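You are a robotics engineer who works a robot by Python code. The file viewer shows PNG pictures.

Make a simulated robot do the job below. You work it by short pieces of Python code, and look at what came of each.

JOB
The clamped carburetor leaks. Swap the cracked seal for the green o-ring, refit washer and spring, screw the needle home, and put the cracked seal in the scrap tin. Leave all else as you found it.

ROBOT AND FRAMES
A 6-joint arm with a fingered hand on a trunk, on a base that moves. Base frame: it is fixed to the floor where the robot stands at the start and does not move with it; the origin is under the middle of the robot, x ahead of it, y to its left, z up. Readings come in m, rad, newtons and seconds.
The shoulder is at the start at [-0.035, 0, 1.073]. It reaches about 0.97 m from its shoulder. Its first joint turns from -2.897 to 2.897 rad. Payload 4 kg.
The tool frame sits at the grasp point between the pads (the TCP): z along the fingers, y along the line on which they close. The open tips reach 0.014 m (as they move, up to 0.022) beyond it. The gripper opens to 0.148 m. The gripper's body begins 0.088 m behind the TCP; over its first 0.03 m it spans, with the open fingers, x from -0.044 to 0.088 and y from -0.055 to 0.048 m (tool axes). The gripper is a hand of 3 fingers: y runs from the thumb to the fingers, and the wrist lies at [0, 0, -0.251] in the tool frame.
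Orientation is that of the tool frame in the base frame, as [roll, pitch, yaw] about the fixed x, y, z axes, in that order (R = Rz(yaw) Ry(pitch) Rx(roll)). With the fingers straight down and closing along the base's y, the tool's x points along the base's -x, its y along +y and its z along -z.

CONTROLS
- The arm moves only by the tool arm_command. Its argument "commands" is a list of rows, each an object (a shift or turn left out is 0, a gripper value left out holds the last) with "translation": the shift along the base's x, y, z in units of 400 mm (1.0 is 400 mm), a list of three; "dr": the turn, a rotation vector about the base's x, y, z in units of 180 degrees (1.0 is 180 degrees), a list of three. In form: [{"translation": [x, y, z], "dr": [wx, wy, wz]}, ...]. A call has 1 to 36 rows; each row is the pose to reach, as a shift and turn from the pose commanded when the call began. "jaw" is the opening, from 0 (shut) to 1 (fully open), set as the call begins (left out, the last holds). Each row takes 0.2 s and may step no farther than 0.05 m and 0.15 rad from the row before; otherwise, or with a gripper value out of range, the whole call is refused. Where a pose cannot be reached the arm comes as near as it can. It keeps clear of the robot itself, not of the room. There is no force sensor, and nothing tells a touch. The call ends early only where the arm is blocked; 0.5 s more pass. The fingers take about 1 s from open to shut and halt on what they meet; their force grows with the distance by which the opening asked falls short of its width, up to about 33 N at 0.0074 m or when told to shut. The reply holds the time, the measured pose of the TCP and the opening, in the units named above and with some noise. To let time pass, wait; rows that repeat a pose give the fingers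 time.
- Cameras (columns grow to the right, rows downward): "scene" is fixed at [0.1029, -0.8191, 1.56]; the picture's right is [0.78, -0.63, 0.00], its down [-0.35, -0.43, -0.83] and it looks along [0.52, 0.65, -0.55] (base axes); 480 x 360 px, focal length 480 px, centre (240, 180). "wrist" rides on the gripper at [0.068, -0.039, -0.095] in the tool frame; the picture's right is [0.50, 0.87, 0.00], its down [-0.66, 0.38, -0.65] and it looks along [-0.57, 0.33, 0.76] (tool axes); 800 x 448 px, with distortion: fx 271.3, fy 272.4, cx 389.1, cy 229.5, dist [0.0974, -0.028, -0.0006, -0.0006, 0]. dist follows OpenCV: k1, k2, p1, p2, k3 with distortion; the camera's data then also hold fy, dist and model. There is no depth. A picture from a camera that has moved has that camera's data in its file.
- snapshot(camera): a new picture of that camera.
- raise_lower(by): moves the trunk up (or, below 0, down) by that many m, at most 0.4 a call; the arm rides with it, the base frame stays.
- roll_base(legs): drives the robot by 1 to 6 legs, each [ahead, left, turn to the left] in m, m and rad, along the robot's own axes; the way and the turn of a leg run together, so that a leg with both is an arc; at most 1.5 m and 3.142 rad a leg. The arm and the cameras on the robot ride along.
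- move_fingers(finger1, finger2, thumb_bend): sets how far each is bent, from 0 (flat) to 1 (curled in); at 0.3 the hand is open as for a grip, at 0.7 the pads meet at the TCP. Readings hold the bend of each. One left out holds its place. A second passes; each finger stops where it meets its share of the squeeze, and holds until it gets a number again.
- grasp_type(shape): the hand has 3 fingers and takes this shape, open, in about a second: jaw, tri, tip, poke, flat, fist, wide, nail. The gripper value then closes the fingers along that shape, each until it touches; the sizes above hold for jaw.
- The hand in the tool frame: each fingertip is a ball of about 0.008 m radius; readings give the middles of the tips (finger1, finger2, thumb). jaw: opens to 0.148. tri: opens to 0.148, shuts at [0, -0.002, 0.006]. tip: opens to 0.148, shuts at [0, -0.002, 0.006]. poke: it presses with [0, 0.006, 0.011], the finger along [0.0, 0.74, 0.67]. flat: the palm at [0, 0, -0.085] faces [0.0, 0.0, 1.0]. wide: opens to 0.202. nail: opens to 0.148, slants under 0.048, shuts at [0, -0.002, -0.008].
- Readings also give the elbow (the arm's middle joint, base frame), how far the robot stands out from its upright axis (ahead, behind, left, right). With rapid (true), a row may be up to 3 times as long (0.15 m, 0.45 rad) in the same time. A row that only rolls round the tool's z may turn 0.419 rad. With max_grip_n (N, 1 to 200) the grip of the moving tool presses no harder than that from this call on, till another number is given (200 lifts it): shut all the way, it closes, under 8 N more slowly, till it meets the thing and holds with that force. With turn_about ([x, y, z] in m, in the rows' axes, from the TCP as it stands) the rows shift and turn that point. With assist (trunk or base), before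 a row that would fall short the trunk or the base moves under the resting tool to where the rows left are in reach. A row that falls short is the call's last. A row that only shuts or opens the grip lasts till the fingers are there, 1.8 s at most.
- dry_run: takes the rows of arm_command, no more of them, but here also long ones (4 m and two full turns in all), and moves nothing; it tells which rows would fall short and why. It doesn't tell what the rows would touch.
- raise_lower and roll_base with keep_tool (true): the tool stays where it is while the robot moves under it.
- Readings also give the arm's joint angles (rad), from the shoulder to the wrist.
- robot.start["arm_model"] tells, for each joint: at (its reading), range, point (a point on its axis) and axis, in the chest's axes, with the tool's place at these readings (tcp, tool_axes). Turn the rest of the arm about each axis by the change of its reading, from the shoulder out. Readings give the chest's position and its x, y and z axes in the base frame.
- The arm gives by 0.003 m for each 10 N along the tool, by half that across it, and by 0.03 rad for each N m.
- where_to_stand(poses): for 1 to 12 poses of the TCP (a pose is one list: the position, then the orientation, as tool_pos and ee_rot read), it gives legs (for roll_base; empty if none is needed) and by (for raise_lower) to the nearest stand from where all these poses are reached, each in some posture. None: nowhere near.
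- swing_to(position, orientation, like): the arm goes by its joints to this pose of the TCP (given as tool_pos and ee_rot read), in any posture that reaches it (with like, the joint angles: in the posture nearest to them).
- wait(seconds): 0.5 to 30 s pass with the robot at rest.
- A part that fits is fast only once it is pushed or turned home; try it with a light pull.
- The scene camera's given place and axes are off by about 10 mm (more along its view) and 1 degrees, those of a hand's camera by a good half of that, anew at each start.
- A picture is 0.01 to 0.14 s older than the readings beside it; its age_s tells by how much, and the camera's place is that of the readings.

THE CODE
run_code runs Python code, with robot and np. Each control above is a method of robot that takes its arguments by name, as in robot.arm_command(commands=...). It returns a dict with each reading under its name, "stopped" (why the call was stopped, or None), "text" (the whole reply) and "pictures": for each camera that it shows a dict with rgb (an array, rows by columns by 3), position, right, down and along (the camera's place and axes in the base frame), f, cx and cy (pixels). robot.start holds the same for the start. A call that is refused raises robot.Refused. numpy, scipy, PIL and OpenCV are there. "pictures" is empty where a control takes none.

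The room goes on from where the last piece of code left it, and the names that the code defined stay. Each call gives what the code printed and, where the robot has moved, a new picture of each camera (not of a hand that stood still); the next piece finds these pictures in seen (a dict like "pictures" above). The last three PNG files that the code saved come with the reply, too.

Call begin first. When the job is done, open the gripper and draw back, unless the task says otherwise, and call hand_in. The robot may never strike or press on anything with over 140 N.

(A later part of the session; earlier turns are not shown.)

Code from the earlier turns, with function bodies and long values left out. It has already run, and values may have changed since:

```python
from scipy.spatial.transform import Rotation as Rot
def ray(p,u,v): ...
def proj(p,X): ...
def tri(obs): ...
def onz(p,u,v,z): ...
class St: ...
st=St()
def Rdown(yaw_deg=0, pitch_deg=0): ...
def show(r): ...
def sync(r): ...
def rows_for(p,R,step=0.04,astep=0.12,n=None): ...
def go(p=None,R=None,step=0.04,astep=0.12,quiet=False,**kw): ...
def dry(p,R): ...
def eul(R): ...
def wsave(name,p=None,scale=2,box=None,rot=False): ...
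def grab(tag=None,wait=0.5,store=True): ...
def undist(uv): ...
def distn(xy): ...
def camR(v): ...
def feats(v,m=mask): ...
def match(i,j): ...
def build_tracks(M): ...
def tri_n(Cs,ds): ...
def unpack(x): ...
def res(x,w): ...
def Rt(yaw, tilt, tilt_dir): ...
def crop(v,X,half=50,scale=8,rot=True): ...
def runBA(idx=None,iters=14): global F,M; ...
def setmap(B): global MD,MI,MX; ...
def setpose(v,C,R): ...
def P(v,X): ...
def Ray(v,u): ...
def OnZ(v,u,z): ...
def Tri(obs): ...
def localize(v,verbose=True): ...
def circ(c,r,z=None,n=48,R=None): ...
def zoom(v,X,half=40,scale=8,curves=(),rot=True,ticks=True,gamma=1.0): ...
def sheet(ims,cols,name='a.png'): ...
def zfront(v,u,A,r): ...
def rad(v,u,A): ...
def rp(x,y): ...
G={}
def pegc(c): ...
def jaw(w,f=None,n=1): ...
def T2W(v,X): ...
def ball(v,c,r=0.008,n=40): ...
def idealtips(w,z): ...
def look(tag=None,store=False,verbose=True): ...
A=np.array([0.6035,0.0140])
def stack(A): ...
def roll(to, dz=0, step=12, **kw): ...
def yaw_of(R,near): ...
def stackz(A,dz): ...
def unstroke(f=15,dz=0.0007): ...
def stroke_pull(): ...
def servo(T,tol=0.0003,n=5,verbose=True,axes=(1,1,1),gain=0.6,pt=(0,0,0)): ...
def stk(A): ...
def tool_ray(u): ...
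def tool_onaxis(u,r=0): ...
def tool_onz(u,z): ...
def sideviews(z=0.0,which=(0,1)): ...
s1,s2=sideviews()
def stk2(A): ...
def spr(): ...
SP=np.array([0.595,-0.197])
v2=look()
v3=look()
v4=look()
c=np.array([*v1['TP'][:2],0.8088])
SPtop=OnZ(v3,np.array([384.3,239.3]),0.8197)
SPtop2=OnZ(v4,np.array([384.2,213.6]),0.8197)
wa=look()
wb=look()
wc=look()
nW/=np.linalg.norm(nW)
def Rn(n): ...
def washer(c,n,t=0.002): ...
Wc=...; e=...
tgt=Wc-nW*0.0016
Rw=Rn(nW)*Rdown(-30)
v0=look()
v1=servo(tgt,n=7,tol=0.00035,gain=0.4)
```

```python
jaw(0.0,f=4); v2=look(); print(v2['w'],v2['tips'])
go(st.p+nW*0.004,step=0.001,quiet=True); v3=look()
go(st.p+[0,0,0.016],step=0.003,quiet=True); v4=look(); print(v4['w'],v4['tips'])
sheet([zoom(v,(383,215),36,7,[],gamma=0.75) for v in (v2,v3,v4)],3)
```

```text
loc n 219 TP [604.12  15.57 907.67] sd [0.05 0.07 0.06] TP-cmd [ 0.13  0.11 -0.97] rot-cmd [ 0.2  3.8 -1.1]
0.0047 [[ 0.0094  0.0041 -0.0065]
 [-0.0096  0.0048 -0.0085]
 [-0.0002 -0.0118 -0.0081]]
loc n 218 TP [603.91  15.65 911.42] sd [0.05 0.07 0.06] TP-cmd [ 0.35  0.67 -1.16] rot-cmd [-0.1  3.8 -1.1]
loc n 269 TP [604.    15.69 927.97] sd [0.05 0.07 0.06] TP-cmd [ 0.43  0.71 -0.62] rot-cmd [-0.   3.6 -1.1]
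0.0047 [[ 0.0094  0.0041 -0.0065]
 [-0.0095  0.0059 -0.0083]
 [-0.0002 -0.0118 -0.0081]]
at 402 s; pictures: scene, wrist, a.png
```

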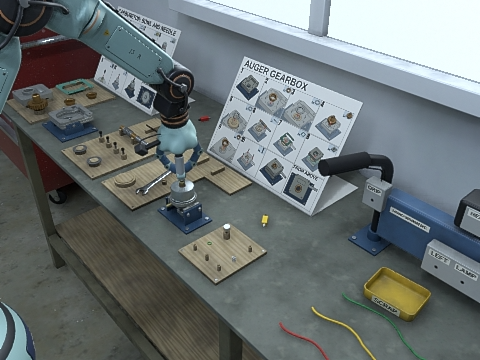

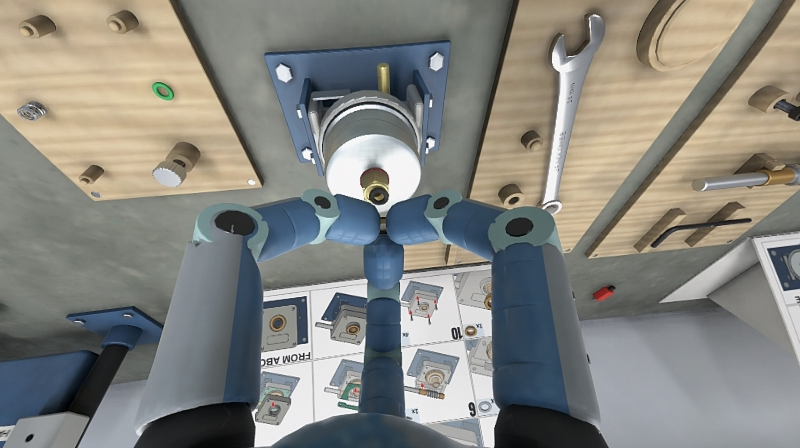

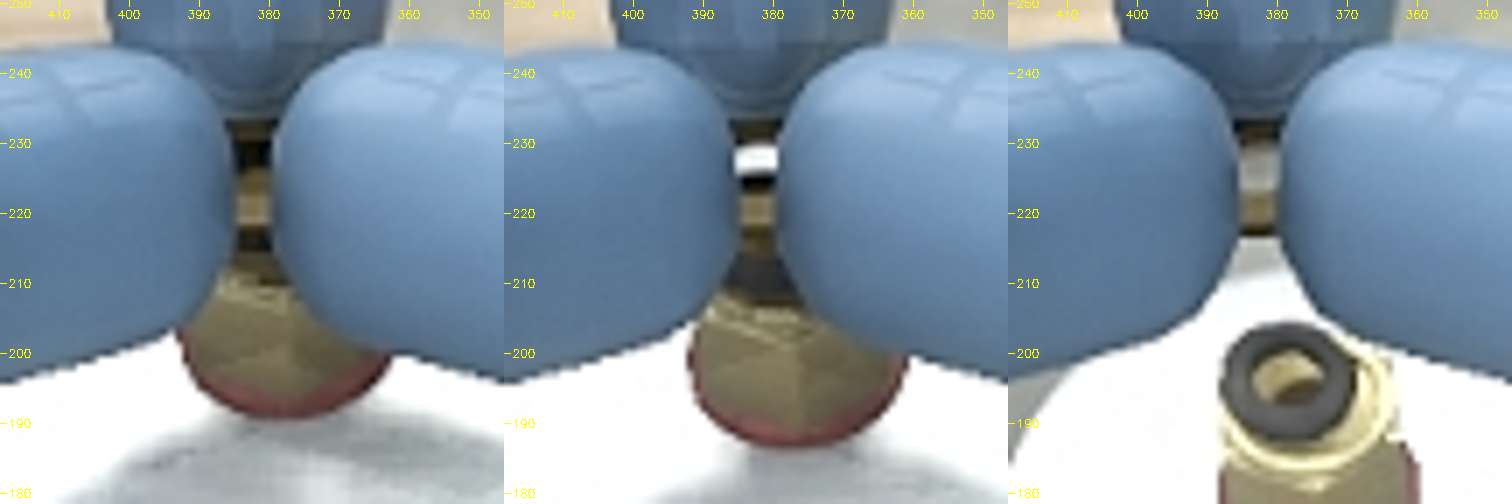

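```python
print('front bottom',tool_onaxis((382.5,216.5),0.0059),'hole front',tool_onaxis((382.5,223),0.0027))
go(st.p+[0,0,0.02],step=0.008,quiet=True)
WP=np.array([0.597,-0.158])
go((*WP,0.95),Rdown(-40),step=0.02,quiet=True); st.yaw=-40
go((*WP,0.82),step=0.015,quiet=True); v0=look()
go((*WP,0.8097),step=0.002,quiet=True); v1=look(); print(v1['w'])
jaw(0.012); v2=look()
jaw(0.022); v3=look()
go(st.p+[0,0,0.015],step=0.003,quiet=True); v4=look()
c=np.array([*v1['TP'][:2],0.8103])
sheet([zoom(v,c+[0,0,0.002],30,8,[circ(c,0.0059,n=20),circ(c,0.0027,n=20)],gamma=.75) for v in (v1,v2,v3,v4)],2)
```

```text
front bottom [ 0.0052 -0.0028 -0.0018] hole front [ 0.0024 -0.0013 -0.0027]
loc n 51 TP [ 597.39 -158.15  818.4 ] sd [0.06 0.07 0.08] TP-cmd [ 0.39 -0.15 -1.6 ] rot-cmd [-3.2  0.6 -0.4]
loc n 39 TP [ 597.26 -158.02  809.14] sd [0.07 0.08 0.09] TP-cmd [ 0.26 -0.02 -0.56] rot-cmd [-3.1  0.3 -0.7]
0.0058
loc n 42 TP [ 597.19 -158.41  808.83] sd [0.05 0.06 0.08] TP-cmd [ 0.19 -0.41 -0.87] rot-cmd [-2.3  1.   0.1]
loc n 59 TP [ 597.22 -158.34  808.62] sd [0.05 0.06 0.07] TP-cmd [ 0.22 -0.34 -1.08] rot-cmd [-2.5  1.1  0.1]
loc n 53 TP [ 597.44 -157.89  823.6 ] sd [0.06 0.07 0.09] TP-cmd [ 0.44  0.11 -1.1 ] rot-cmd [-3.6  0.  -0.4]
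at 415 s; pictures: scene, wrist, a.png
```

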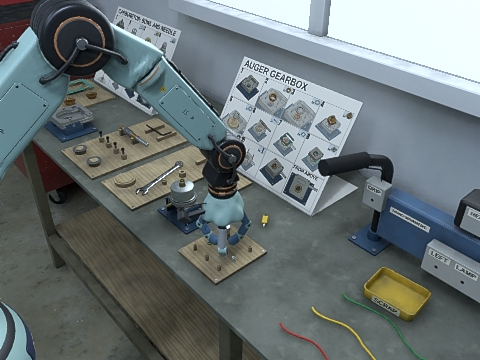

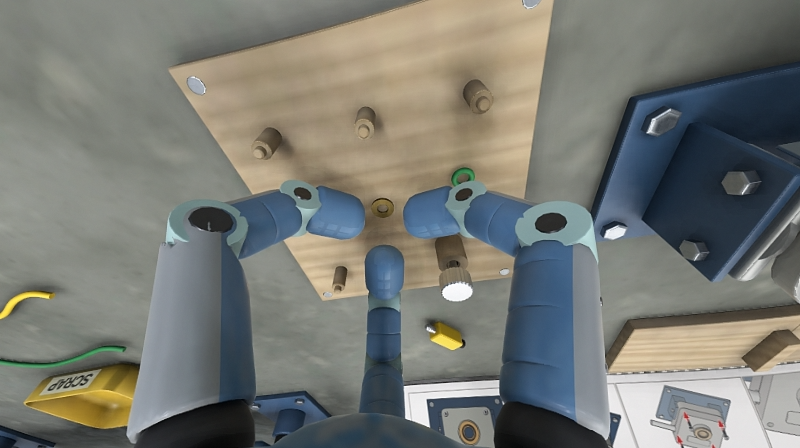

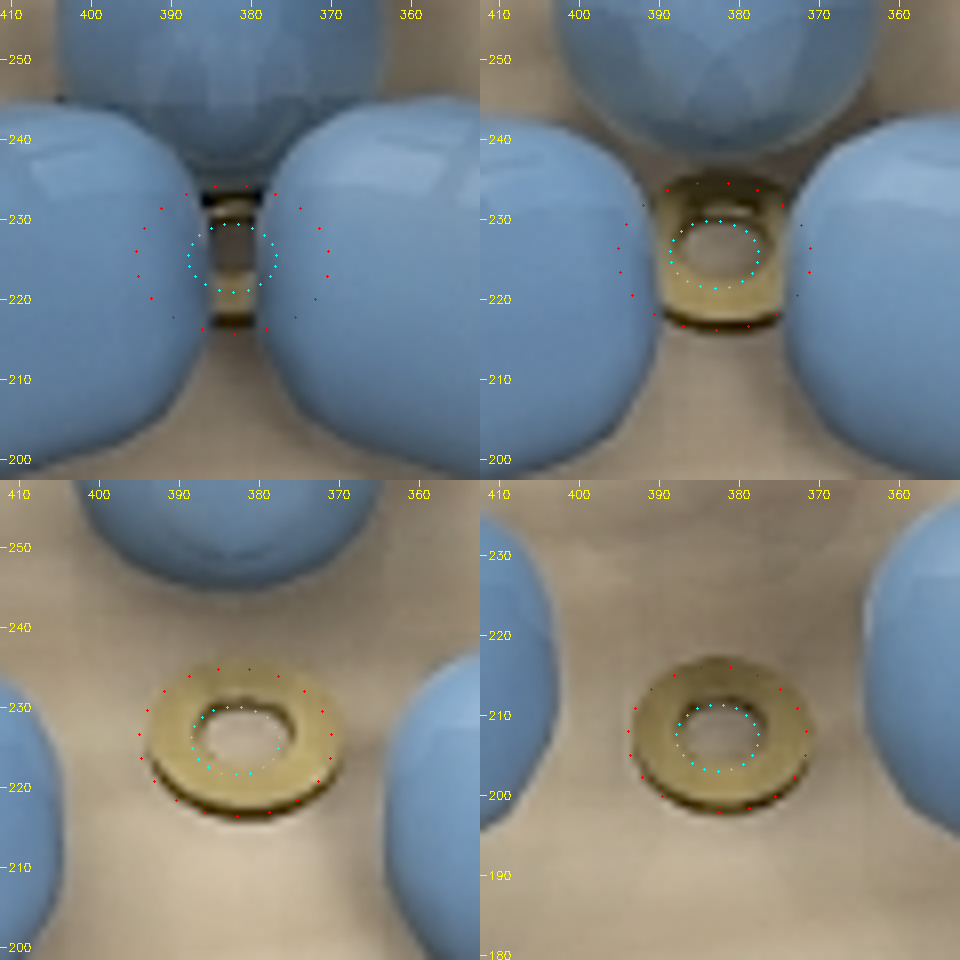

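```python
WPc,e=Tri([(v3,np.array([381.7,226.8])),(v4,np.array([382.2,208.0]))]); print(WPc,e, OnZ(v3,np.array([381.7,226.8]),0.8103),OnZ(v4,np.array([382.2,208.0]),0.8103))
go(st.p+[0,0,0.03],step=0.01,quiet=True)
go((0.598,-0.15,0.96),Rdown(-30),step=0.03,quiet=True); st.yaw=-30
jaw(0.028)
go((0.604,0.015,0.96),step=0.03,quiet=True)
go((0.604,0.015,0.916),step=0.01,quiet=True); wa=look()
roll(-120); wb=look()
roll(60); wc=look()
roll(-30)
Sc=np.array([0.6043,0.0152,0.9066])
def seal(c,n): return [circ(c,0.0055,R=Rn(n),n=30),circ(A,0.007,0.9053,n=30)]
sheet([zoom(v,Sc,25,10,c,gamma=0.7) for c in ([],seal(Sc,nW)) for v in (wa,wb,wc)],3)
```

```text
[ 0.597  -0.1584  0.8112] [0.4 0.3] [ 0.5977 -0.1588  0.8103] [ 0.5977 -0.1584  0.8103]
loc n 216 TP [604.17  15.23 914.38] sd [0.05 0.06 0.06] TP-cmd [ 0.17  0.23 -1.62] rot-cmd [-0.1 -2.9 -2.6]
loc n 98 TP [603.84  15.58 915.  ] sd [0.13 0.1  0.15] TP-cmd [-0.16  0.58 -1.  ] rot-cmd [-0.3 -4.1  0.7]
loc n 144 TP [604.73  15.95 915.18] sd [0.09 0.07 0.15] TP-cmd [ 0.73  0.95 -0.82] rot-cmd [-1.7  2.5  0.1]
at 430 s; pictures: scene, wrist, a.png
```

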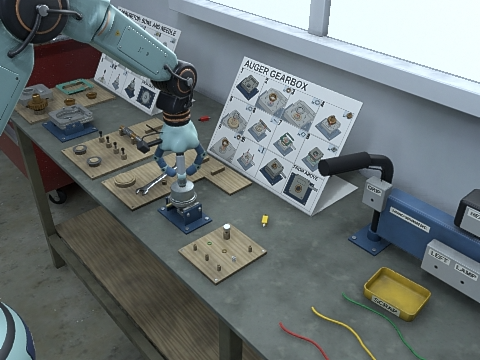

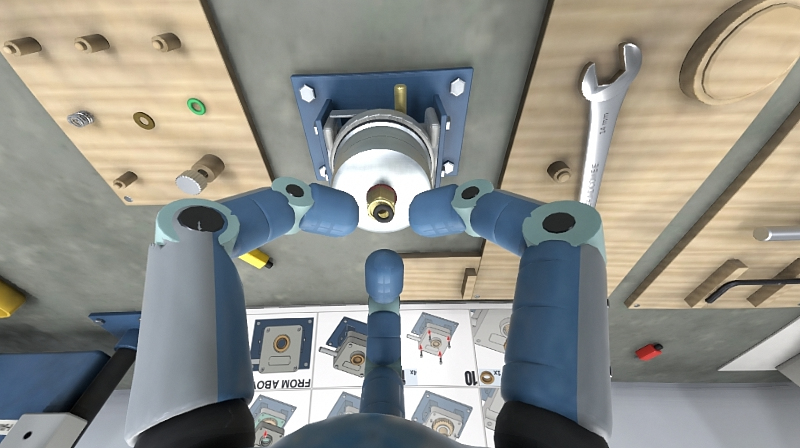

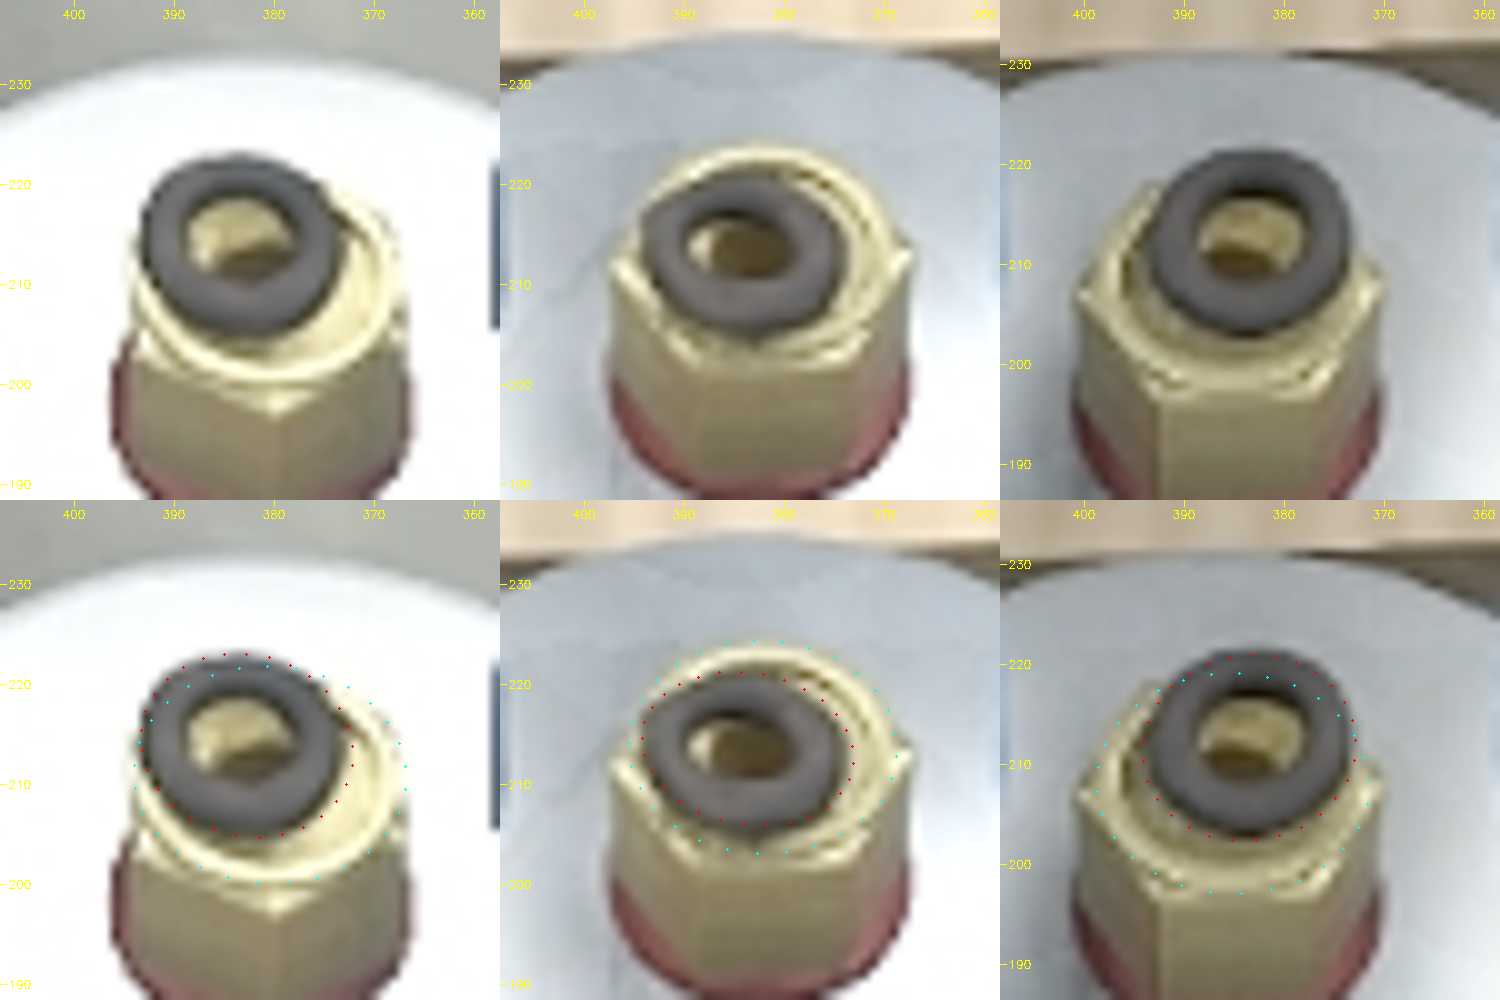

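```python
def fine(T,tol=0.00025,ztol=0.0003,n=10,verbose=True,pt=(0,0,0),zfix=False):
    # coarse errors by translation, small sideways errors by pivoting at the wrist
    T=np.array(T,float)
    for i in range(n+1):
        v=look(verbose=False); e=T-T2W(v,pt)
        if zfix: e[2]=0
        if verbose: print('  err',np.round(e*1e3,2),'n',v['n'],'tilt',np.round(v['TR'].apply([0,0,1])[:2]*1e3,1))
        if (np.abs(e[:2]).max()<tol and abs(e[2])<ztol) or i==n: break
        if np.abs(e[:2]).max()>0.001 or abs(e[2])>=ztol:
            d=np.where(np.abs(e)>0.001,0.85*e,0); 
            if ztol<=abs(e[2])<=0.001: d[2]=0.6*e[2]
            go(st.p+np.clip(d,-0.003,0.003),quiet=True)
        else:
            d=np.where(np.abs(e)>tol*0.6,0.8*e,0); d[2]=0
            L=0.251+pt[2]; rv=np.cross([0,0,-1.],d)/L
            go(st.p+d*0.251/L,Rot.from_rotvec(rv)*st.R,quiet=True)
    return v
jaw(0.020)
go((0.6040,0.0149,0.9085),step=0.003,quiet=True)
v1=fine((0.6042,0.0152,0.9059))
jaw(0.0,f=4); v2=look(); print(v2['w'],v2['tips'])
go(st.p+[0,0,0.004],step=0.001,quiet=True); v3=look()
go(st.p+[0,0,0.016],step=0.003,quiet=True); v4=look(); print(v4['w'],v4['tips'])
sheet([zoom(v,(383,215),32,8,[],gamma=0.75) for v in (v1,v2,v3,v4)],2)
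```

```text
err [-0.26 -0.24 -1.23] n 216 tilt [1.5 0.5]
  err [-0.25 -0.23 -0.19] n 196 tilt [1.6 0.4]
loc n 213 TP [604.28  15.35 906.56] sd [0.05 0.07 0.06] TP-cmd [ 0.28  0.45 -0.89] rot-cmd [ 0.5 -2.   0.3]
0.0032 [[ 0.009   0.005  -0.0074]
 [-0.0093  0.0047 -0.0078]
 [ 0.0006 -0.0109 -0.0082]]
loc n 213 TP [604.14  15.27 910.05] sd [0.05 0.06 0.06] TP-cmd [ 0.14  0.37 -1.4 ] rot-cmd [ 0.5 -1.6  0.2]
loc n 259 TP [604.18  15.53 926.27] sd [0.05 0.07 0.05] TP-cmd [ 0.18  0.63 -1.19] rot-cmd [ 0.5 -1.8  0.1]
0.0033 [[ 0.009   0.005  -0.0074]
 [-0.0083  0.0055 -0.0078]
 [ 0.0004 -0.0108 -0.0086]]
at 439 s; pictures: scene, wrist, a.png
```

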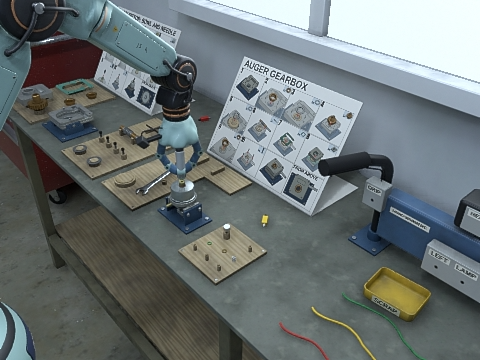

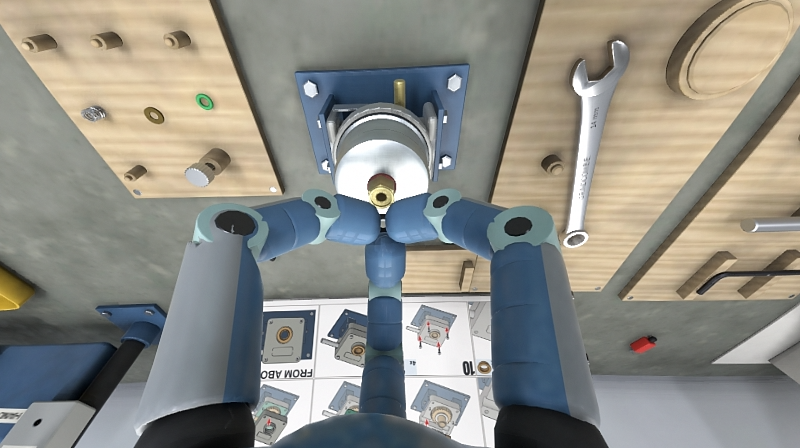

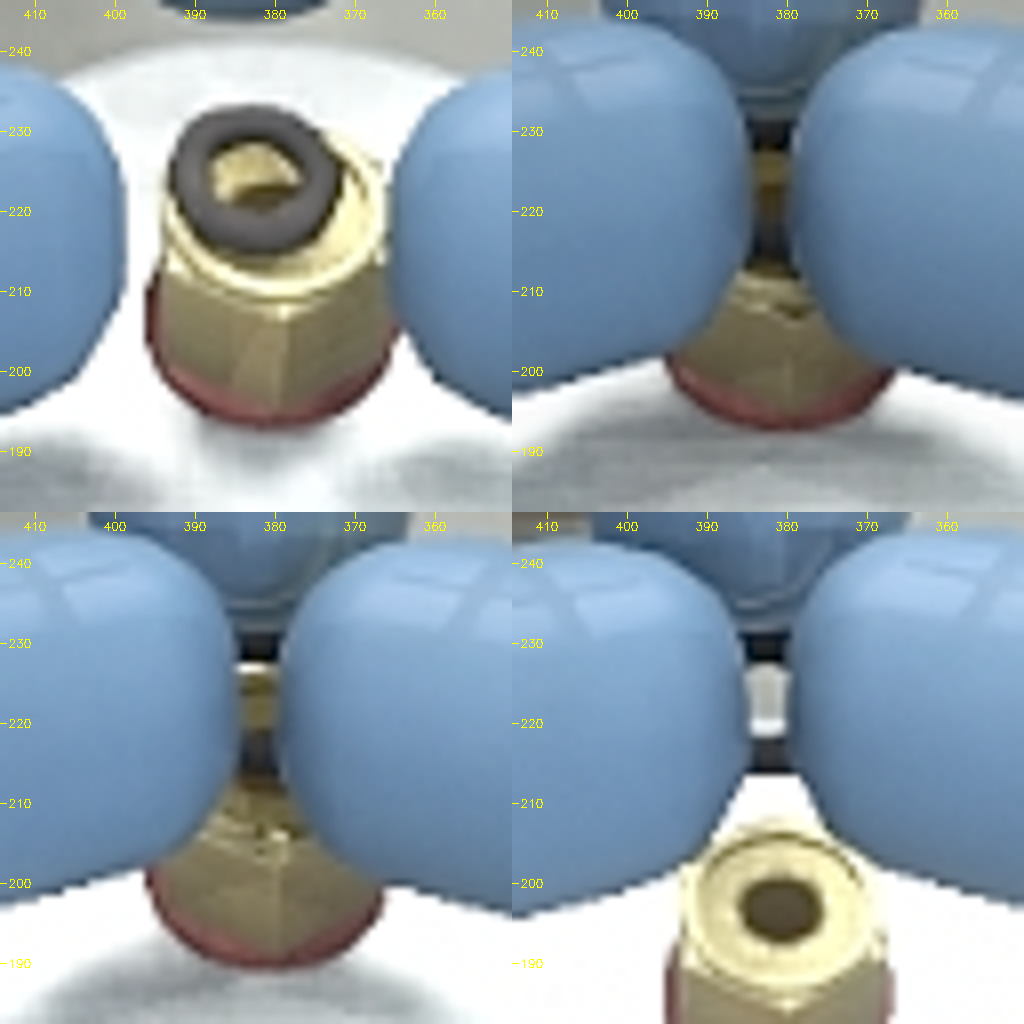

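```python
go(st.p+[0,0,0.015],step=0.005,quiet=True)
OP=np.array([0.60,-0.272])
go((*OP,0.94),Rdown(0),step=0.015,quiet=True); st.yaw=0
go((*OP,0.812),step=0.012,quiet=True); v0=look()
go((*OP,0.8025),step=0.002,quiet=True); v1=look(); print(v1['w'],v1['tp'])
jaw(0.012); v2=look()
jaw(0.022); v3=look()
go(st.p+[0,0,0.015],step=0.003,quiet=True); v4=look()
c=np.array([*v1['TP'][:2],0.8018])
sheet([zoom(v,c+[0,0,0.002],30,8,[circ(c,0.0053,n=20),circ(c,0.0028,n=20)],gamma=.75) for v in (v1,v2,v3,v4)],2)
```

```text
loc n 12 TP [ 601.12 -271.47  811.23] sd [0.12 0.15 0.12] TP-cmd [ 1.12  0.53 -0.77] rot-cmd [0.3 3.8 1.9]
loc n 8 TP [ 600.9  -271.39  802.13] sd [0.15 0.18 0.13] TP-cmd [ 0.9   0.61 -0.37] rot-cmd [-0.7  3.8  1.1]
0.0 [ 0.6005 -0.2716  0.8024]
loc n 8 TP [ 601.01 -271.5   802.17] sd [0.12 0.15 0.11] TP-cmd [ 1.01  0.5  -0.33] rot-cmd [-0.8  3.6  1.5]
loc n 4 TP [ 600.76 -271.21  802.65] sd [0.12 0.16 0.13] TP-cmd [0.76 0.79 0.15] rot-cmd [0.6 3.7 1.4]
loc n 17 TP [ 600.88 -271.53  816.79] sd [0.13 0.16 0.15] TP-cmd [ 0.88  0.47 -0.71] rot-cmd [1.1 2.9 2.4]
at 454 s; pictures: scene, wrist, a.png
```

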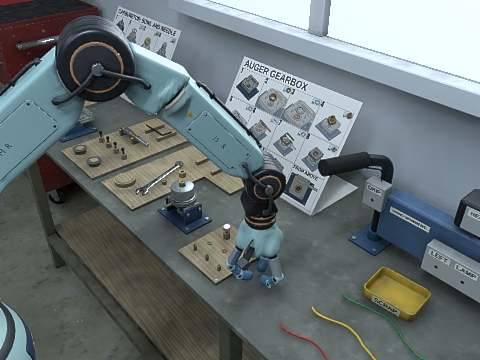

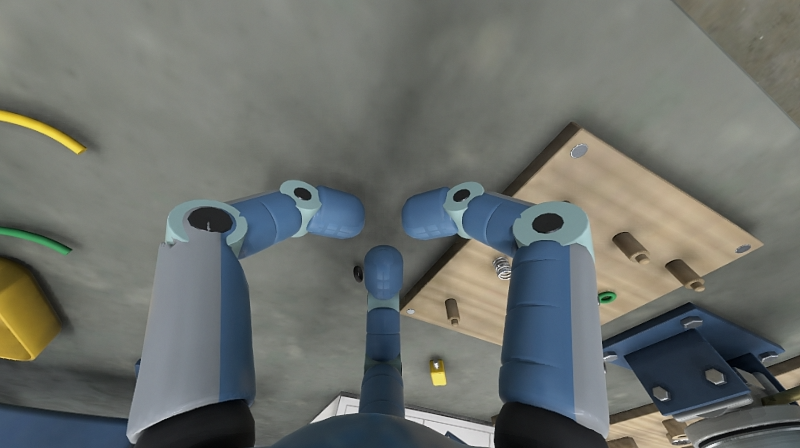

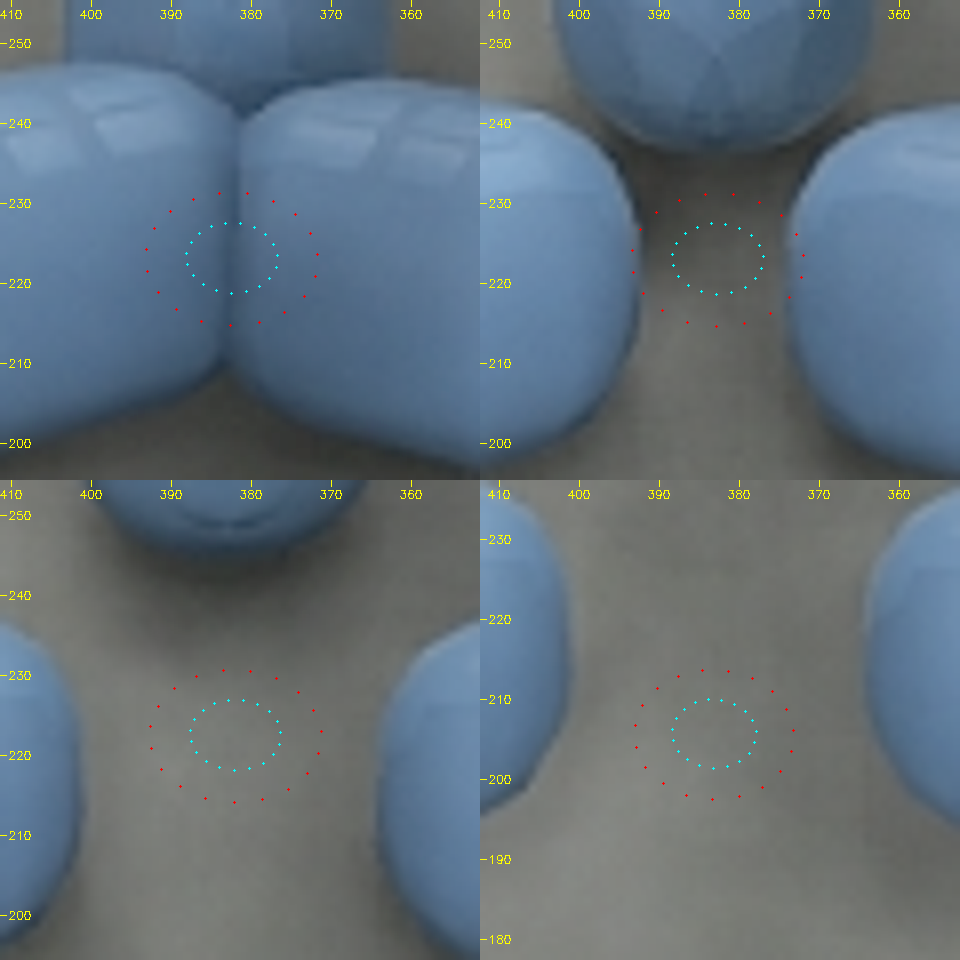

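```python
print([x['w'] for x in (v0,v1,v2,v3,v4)])
go(st.p+[0,0,0.035],step=0.01,quiet=True); v5=look(); v6=look()
sheet([zoom(v,(370,255),60,4,[],gamma=.75) for v in (v0,v1,v3,v4,v5,v6)],3)
```

```text
[0.0, 0.0, 0.0117, 0.0206, 0.0206]
loc n 34 TP [ 600.23 -271.87  851.04] sd [0.11 0.13 0.11] TP-cmd [ 0.23  0.13 -1.46] rot-cmd [-0.2  2.3  0.9]
loc n 36 TP [ 600.2  -271.89  850.92] sd [0.1  0.12 0.11] TP-cmd [ 0.2   0.11 -1.58] rot-cmd [0.4 1.5 1.1]
at 456 s; pictures: scene, wrist, a.png
```

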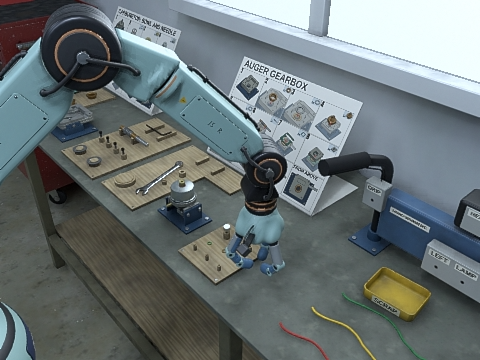

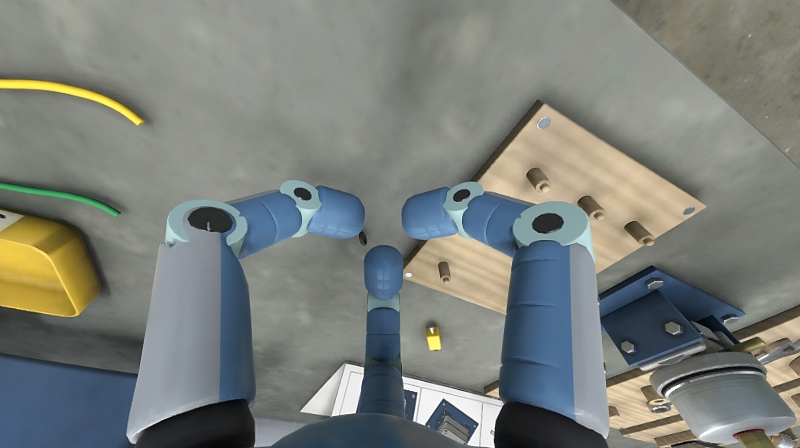

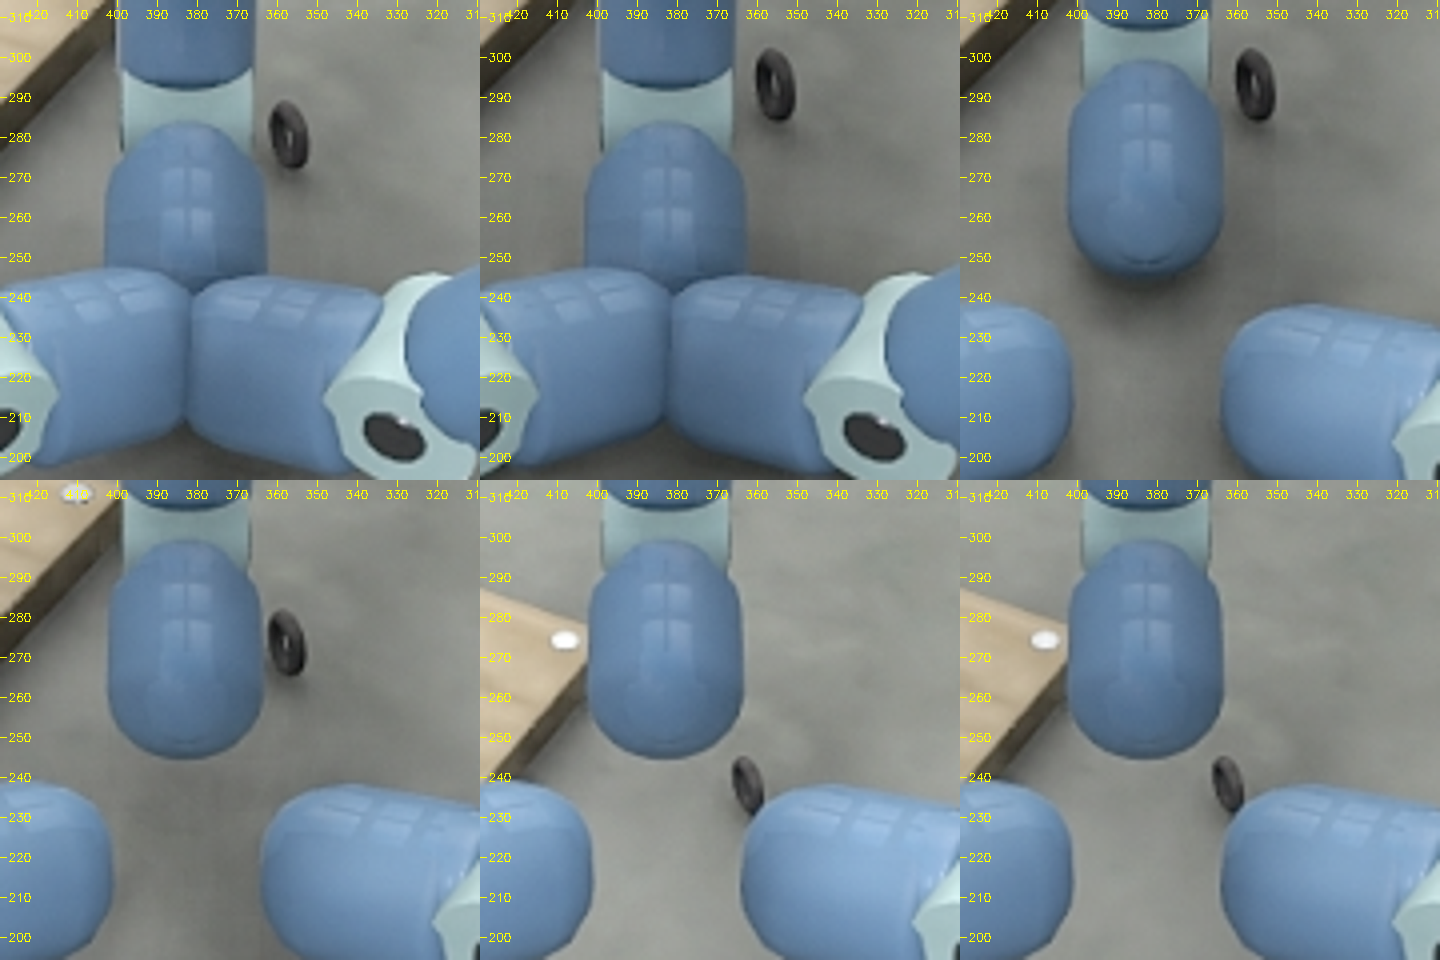

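```python
OLD,e=Tri([(v1,np.array([355.3,293.0])),(v4,np.array([357.7,273.5])),(v5,np.array([362.3,238.0]))]); print(OLD,e)
go((0.60,-0.25,0.96),step=0.03,quiet=True)
jaw(0.034)
go((0.604,0.014,0.96),Rdown(-30),step=0.03,quiet=True); st.yaw=-30
go((0.6035,0.014,0.912),step=0.01,quiet=True); wa=look()
roll(-120); wb=look()
roll(-210); wd=look()
roll(60); wc=look()
roll(-30)
def seat(A): return [circ(A,0.007,0.9054,n=30),circ(A,0.0061,0.9054,n=30),circ(A,0.0029,0.9045,n=16)]
sheet([zoom(v,[*A,0.905],19,10,c,gamma=1.6) for c in ([],seat(A)) for v in (wa,wb,wd,wc)],4)
```

```text
[ 0.6524 -0.2607  0.8065] [0.1 0.1 0.1]
loc n 210 TP [603.8   14.25 911.49] sd [0.05 0.06 0.05] TP-cmd [ 0.3   0.25 -0.51] rot-cmd [-1.3  0.5  3.8]
loc n 88 TP [603.45  14.61 911.05] sd [0.15 0.11 0.16] TP-cmd [-0.05  0.61 -0.95] rot-cmd [-0.1  4.3 -1.6]
loc n 35 TP [603.93  15.22 910.92] sd [0.14 0.16 0.11] TP-cmd [ 0.43  1.22 -1.08] rot-cmd [0.7 3.8 3.1]
loc n 140 TP [604.34  14.61 911.23] sd [0.1  0.08 0.14] TP-cmd [ 0.84  0.61 -0.77] rot-cmd [-1.3  5.1 -3.6]
at 475 s; pictures: scene, wrist, a.png
```

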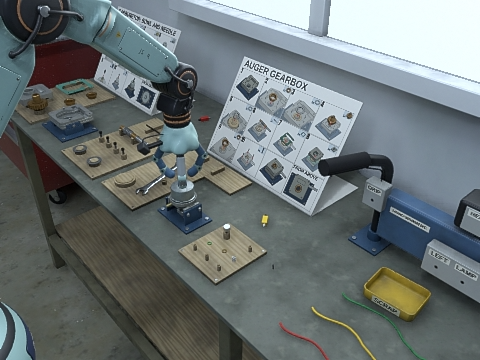

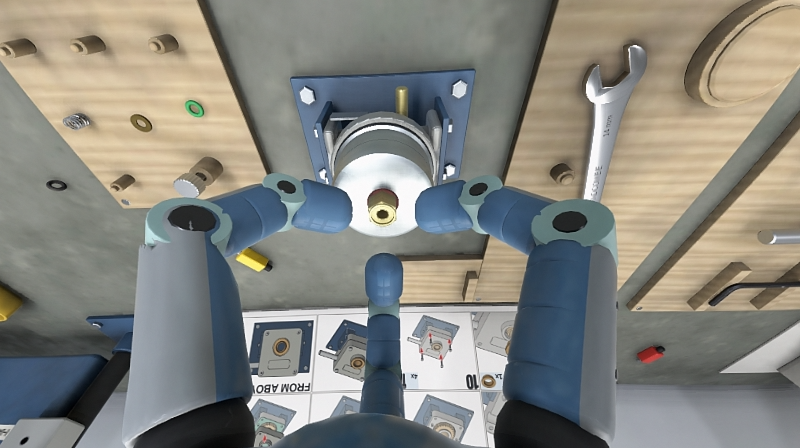

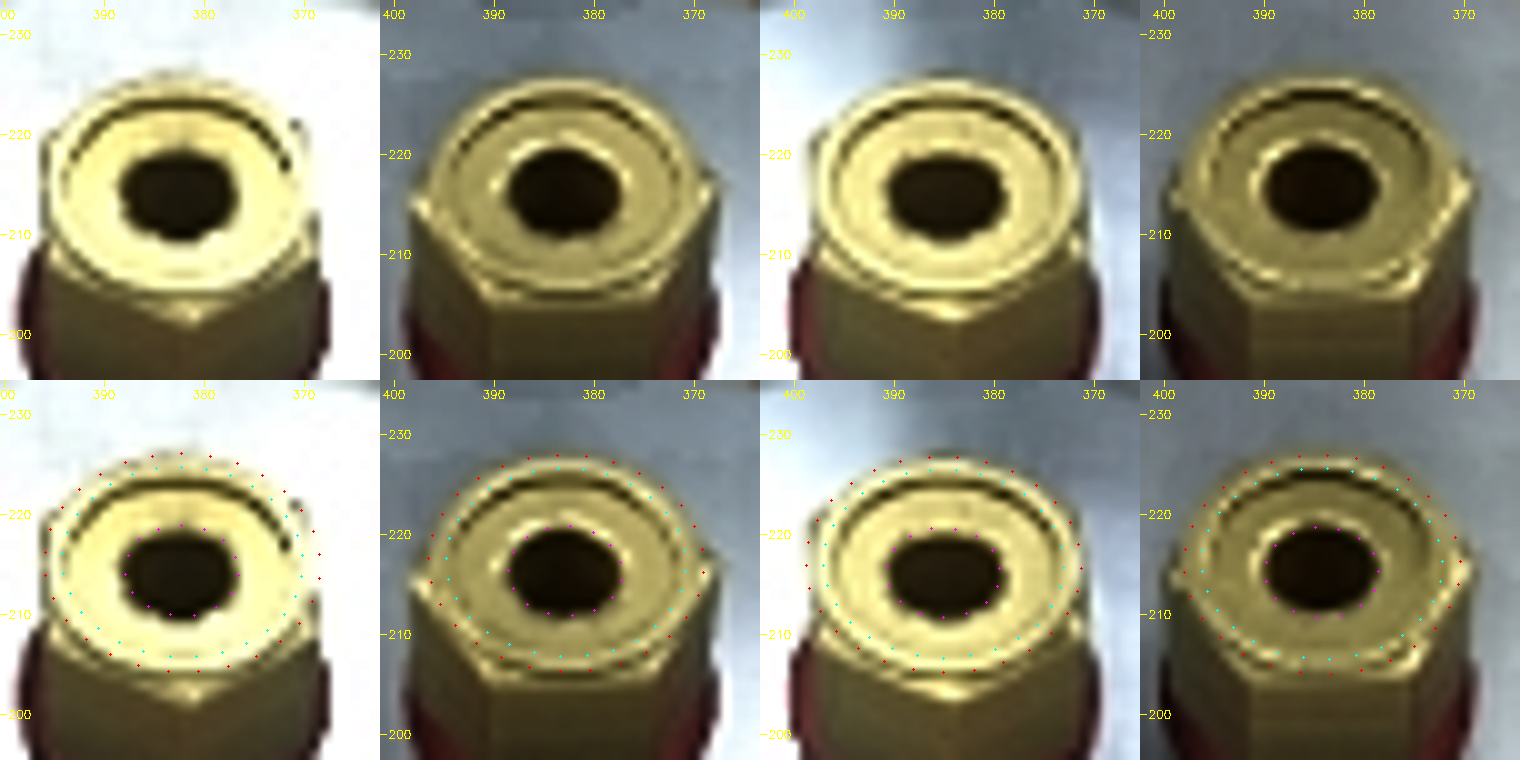

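```python
go((0.6035,0.014,0.96),step=0.02,quiet=True)
OR=G['or'].copy()
go((*OR[:2],0.95),Rdown(-8),step=0.03,quiet=True); st.yaw=-8
jaw(0.021)
go((*OR[:2],0.835),step=0.02,quiet=True); v0=look()
go((OR[0]-0.0004,OR[1],0.813),step=0.005,quiet=True)
v1=fine((*OR[:2],0.812),zfix=True,n=5)
def ring(c): return [circ(c,0.0055,n=30),circ(c,0.003,n=16)]
sheet([zoom(v,OR,30,9,ring(OR)) for v in (v0,v1)],2)
```

```text
loc n 54 TP [ 587.68 -116.54  833.87] sd [0.07 0.08 0.1 ] TP-cmd [ 1.16  0.4  -1.13] rot-cmd [ 1.4 -0.3  1.9]
  err [-0.07 -0.25  0.  ] n 32 tilt [0.  0.7]
at 482 s; pictures: scene, wrist, a.png
```

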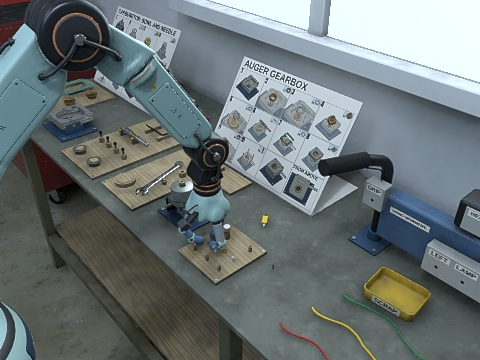

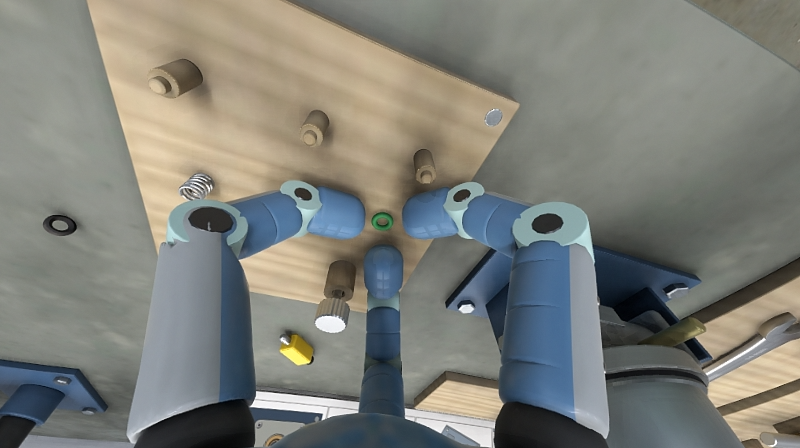

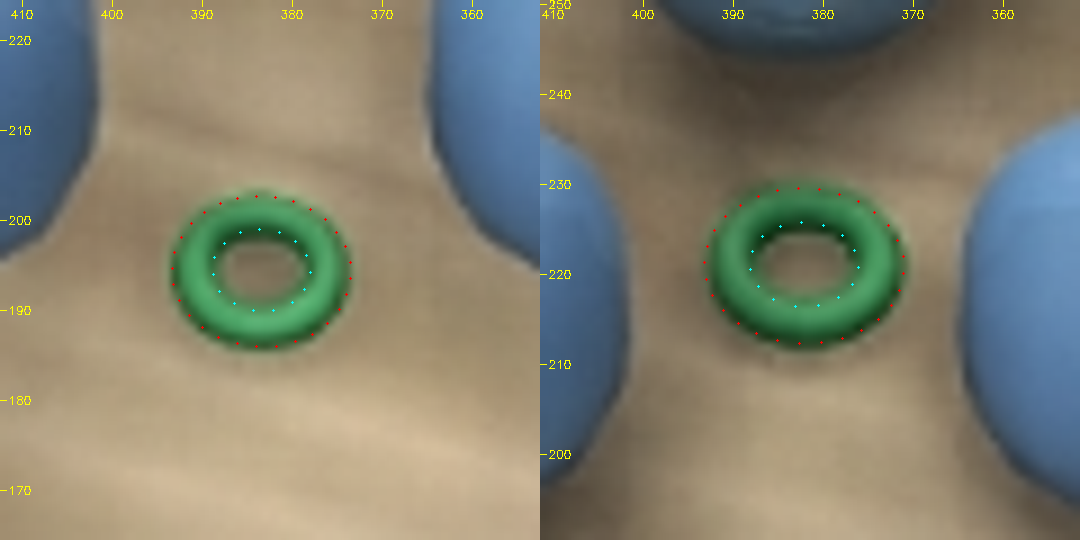

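```python
print(st.p, v1['TP'])
go((st.p[0],st.p[1],0.8088),step=0.002,quiet=True); v1=look()
jaw(0.0,f=5); v2=look(); print(v2['w'],v2['tips'])
go(st.p+[0,0,0.005],step=0.002,quiet=True); v3=look()
v4=localize(grab(wait=3,store=False)); print(v4['w'],v4['tips'])
def tring(v,z=-0.0013): return [T2W(v,circ([0,0,z],0.0055,n=30)),T2W(v,circ([0,0,z],0.003,n=16))]
sheet([zoom(v,(383,224),26,9,tring(v),gamma=0.75) for v in (v1,v2,v3,v4)],2)
```

```text
[ 0.5861 -0.1169  0.813 ] [ 0.5866 -0.1167  0.812 ]
loc n 24 TP [ 586.33 -116.37  808.27] sd [0.08 0.07 0.12] TP-cmd [ 0.22  0.57 -0.53] rot-cmd [0.6 0.3 2.5]
loc n 24 TP [ 586.32 -116.27  808.32] sd [0.08 0.09 0.1 ] TP-cmd [ 0.2   0.67 -0.48] rot-cmd [ 0.2 -0.7  1.2]
0.0068 [[ 0.0085  0.0048 -0.0092]
 [-0.0098  0.0049 -0.0088]
 [-0.0002 -0.0108 -0.0083]]
loc n 28 TP [ 587.03 -116.94  812.6 ] sd [0.09 0.09 0.11] TP-cmd [ 0.91  0.   -1.2 ] rot-cmd [0.6 0.2 1.6]
loc n 32 TP [ 586.97 -117.    812.52] sd [0.08 0.09 0.1 ] TP-cmd [ 0.85 -0.05 -1.28] rot-cmd [ 0.8 -0.8  2. ]
0.0069 [[ 0.0085  0.0048 -0.0092]
 [-0.0089  0.0046 -0.0095]
 [-0.0002 -0.0108 -0.0083]]
at 489 s; pictures: scene, wrist, a.png
```

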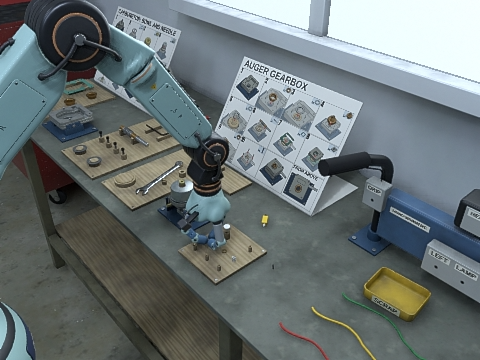

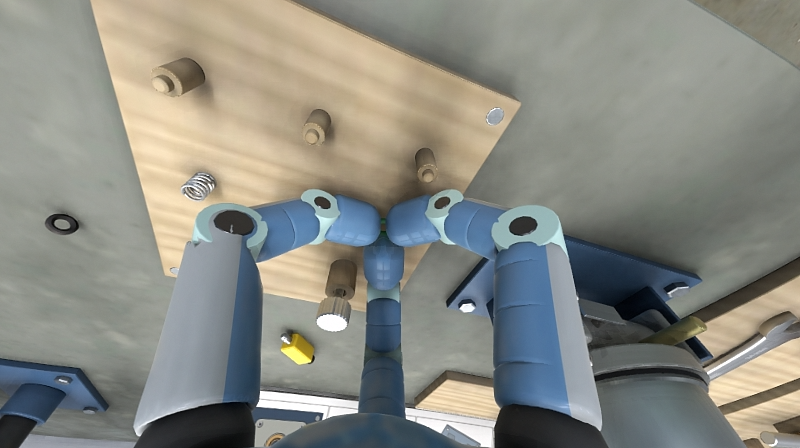

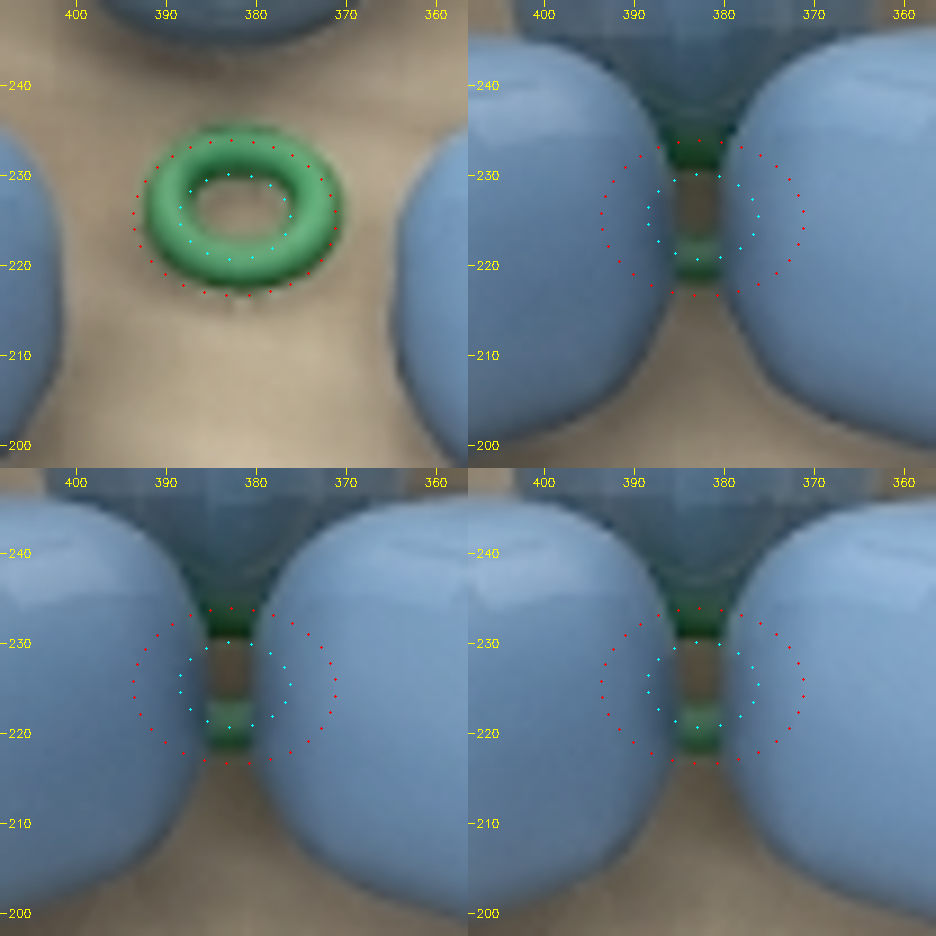

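```python
go((*OR[:2],0.86),step=0.008,quiet=True); v0=look(); print(v0['w'])
assert v0['w']>0.003
go((*OR[:2],0.925),step=0.012,quiet=True)
go((*A,0.925),Rdown(-30),step=0.012,quiet=True); st.yaw=-30
v0=look(); print(v0['w'])
go((A[0]-0.0003,A[1]-0.0003,0.909),step=0.004,quiet=True)
v1=fine((*A,0.908),zfix=True,n=6,tol=0.0002)
print(v1['TP'],v1['w'])
sheet([zoom(v,(383,218),30,9,tring(v,-0.002)+[circ(A,0.007,0.9054,n=30)],gamma=0.75) for v in (v0,v1)],2)
```

```text
loc n 103 TP [ 587.15 -116.94  859.5 ] sd [0.06 0.06 0.08] TP-cmd [ 0.63  0.01 -0.5 ] rot-cmd [ 1.2 -0.7  2.3]
0.0069
loc n 241 TP [603.45  14.38 924.8 ] sd [0.05 0.07 0.06] TP-cmd [-0.05  0.38 -0.2 ] rot-cmd [ 0.9 -2.1  4.2]
0.0057
  err [0.42 0.29 0.  ] n 206 tilt [1.7 1. ]
  err [-0.2  -0.41  0.  ] n 211 tilt [2.4 0.9]
  err [-0.16 -0.41  0.  ] n 203 tilt [2.2 0.9]
  err [0.49 0.31 0.  ] n 210 tilt [2.1 0.6]
  err [-0.95  0.21  0.  ] n 211 tilt [2.3 0.8]
  err [-0.07 -0.42  0.  ] n 215 tilt [2.2 0.9]
  err [0.53 0.31 0.  ] n 205 tilt [2.1 0.6]
[0.603  0.0137 0.9085] 0.0
at 504 s; pictures: scene, wrist, a.png
```

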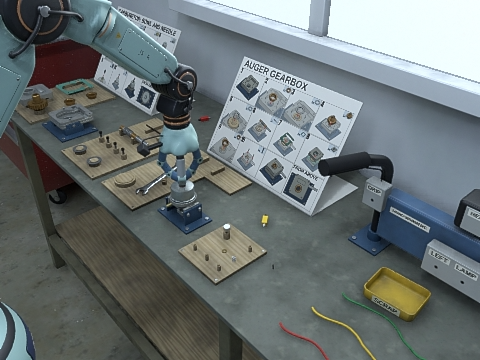

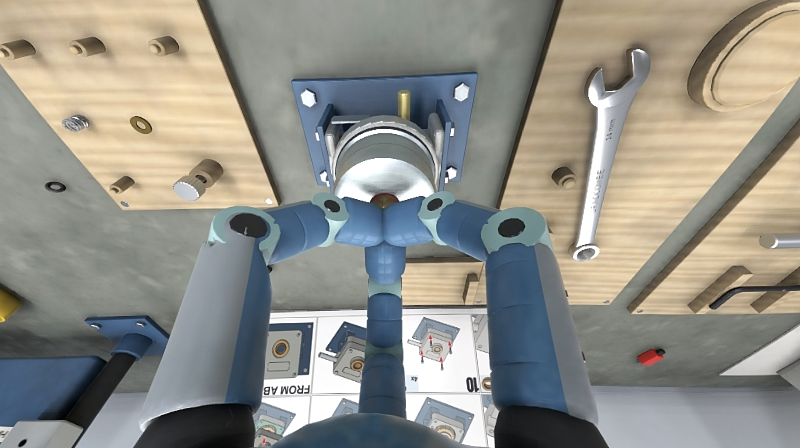

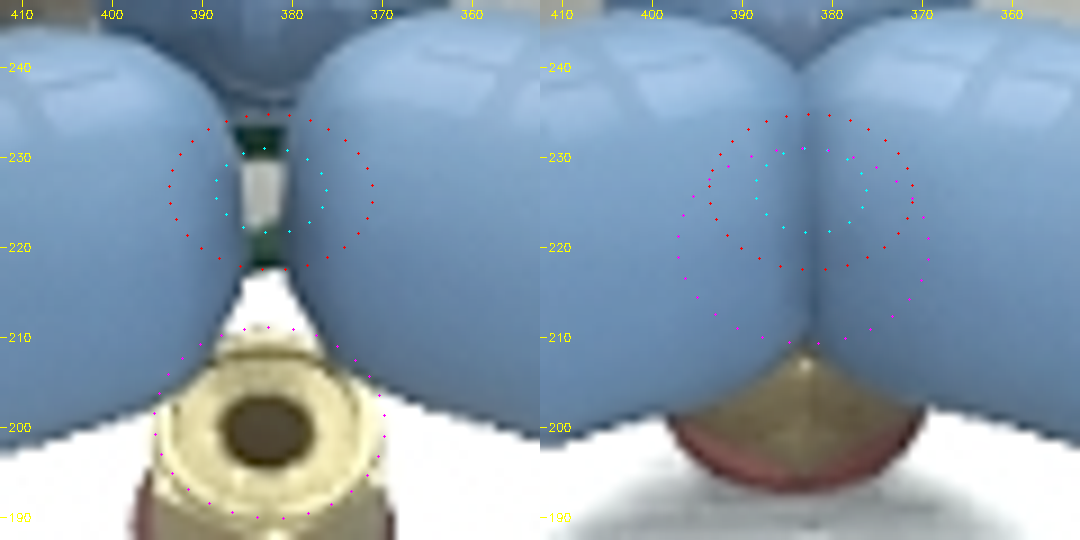

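```python
jaw(0.03); v2=look()
go(st.p+[0,0,0.012],step=0.003,quiet=True); v3=look()
sheet([zoom(v,[*A,0.906],30,9,[],gamma=0.9) for v in (v2,v3)],2)
```

```text
loc n 192 TP [603.01  13.69 908.63] sd [0.06 0.07 0.07] TP-cmd [ 0.11  0.33 -0.37] rot-cmd [ 1.9 -2.6  4.1]
loc n 226 TP [603.07  13.52 920.31] sd [0.05 0.07 0.06] TP-cmd [ 0.17  0.16 -0.69] rot-cmd [ 2.5 -3.4  4.4]
at 508 s; pictures: scene, wrist, a.png
```

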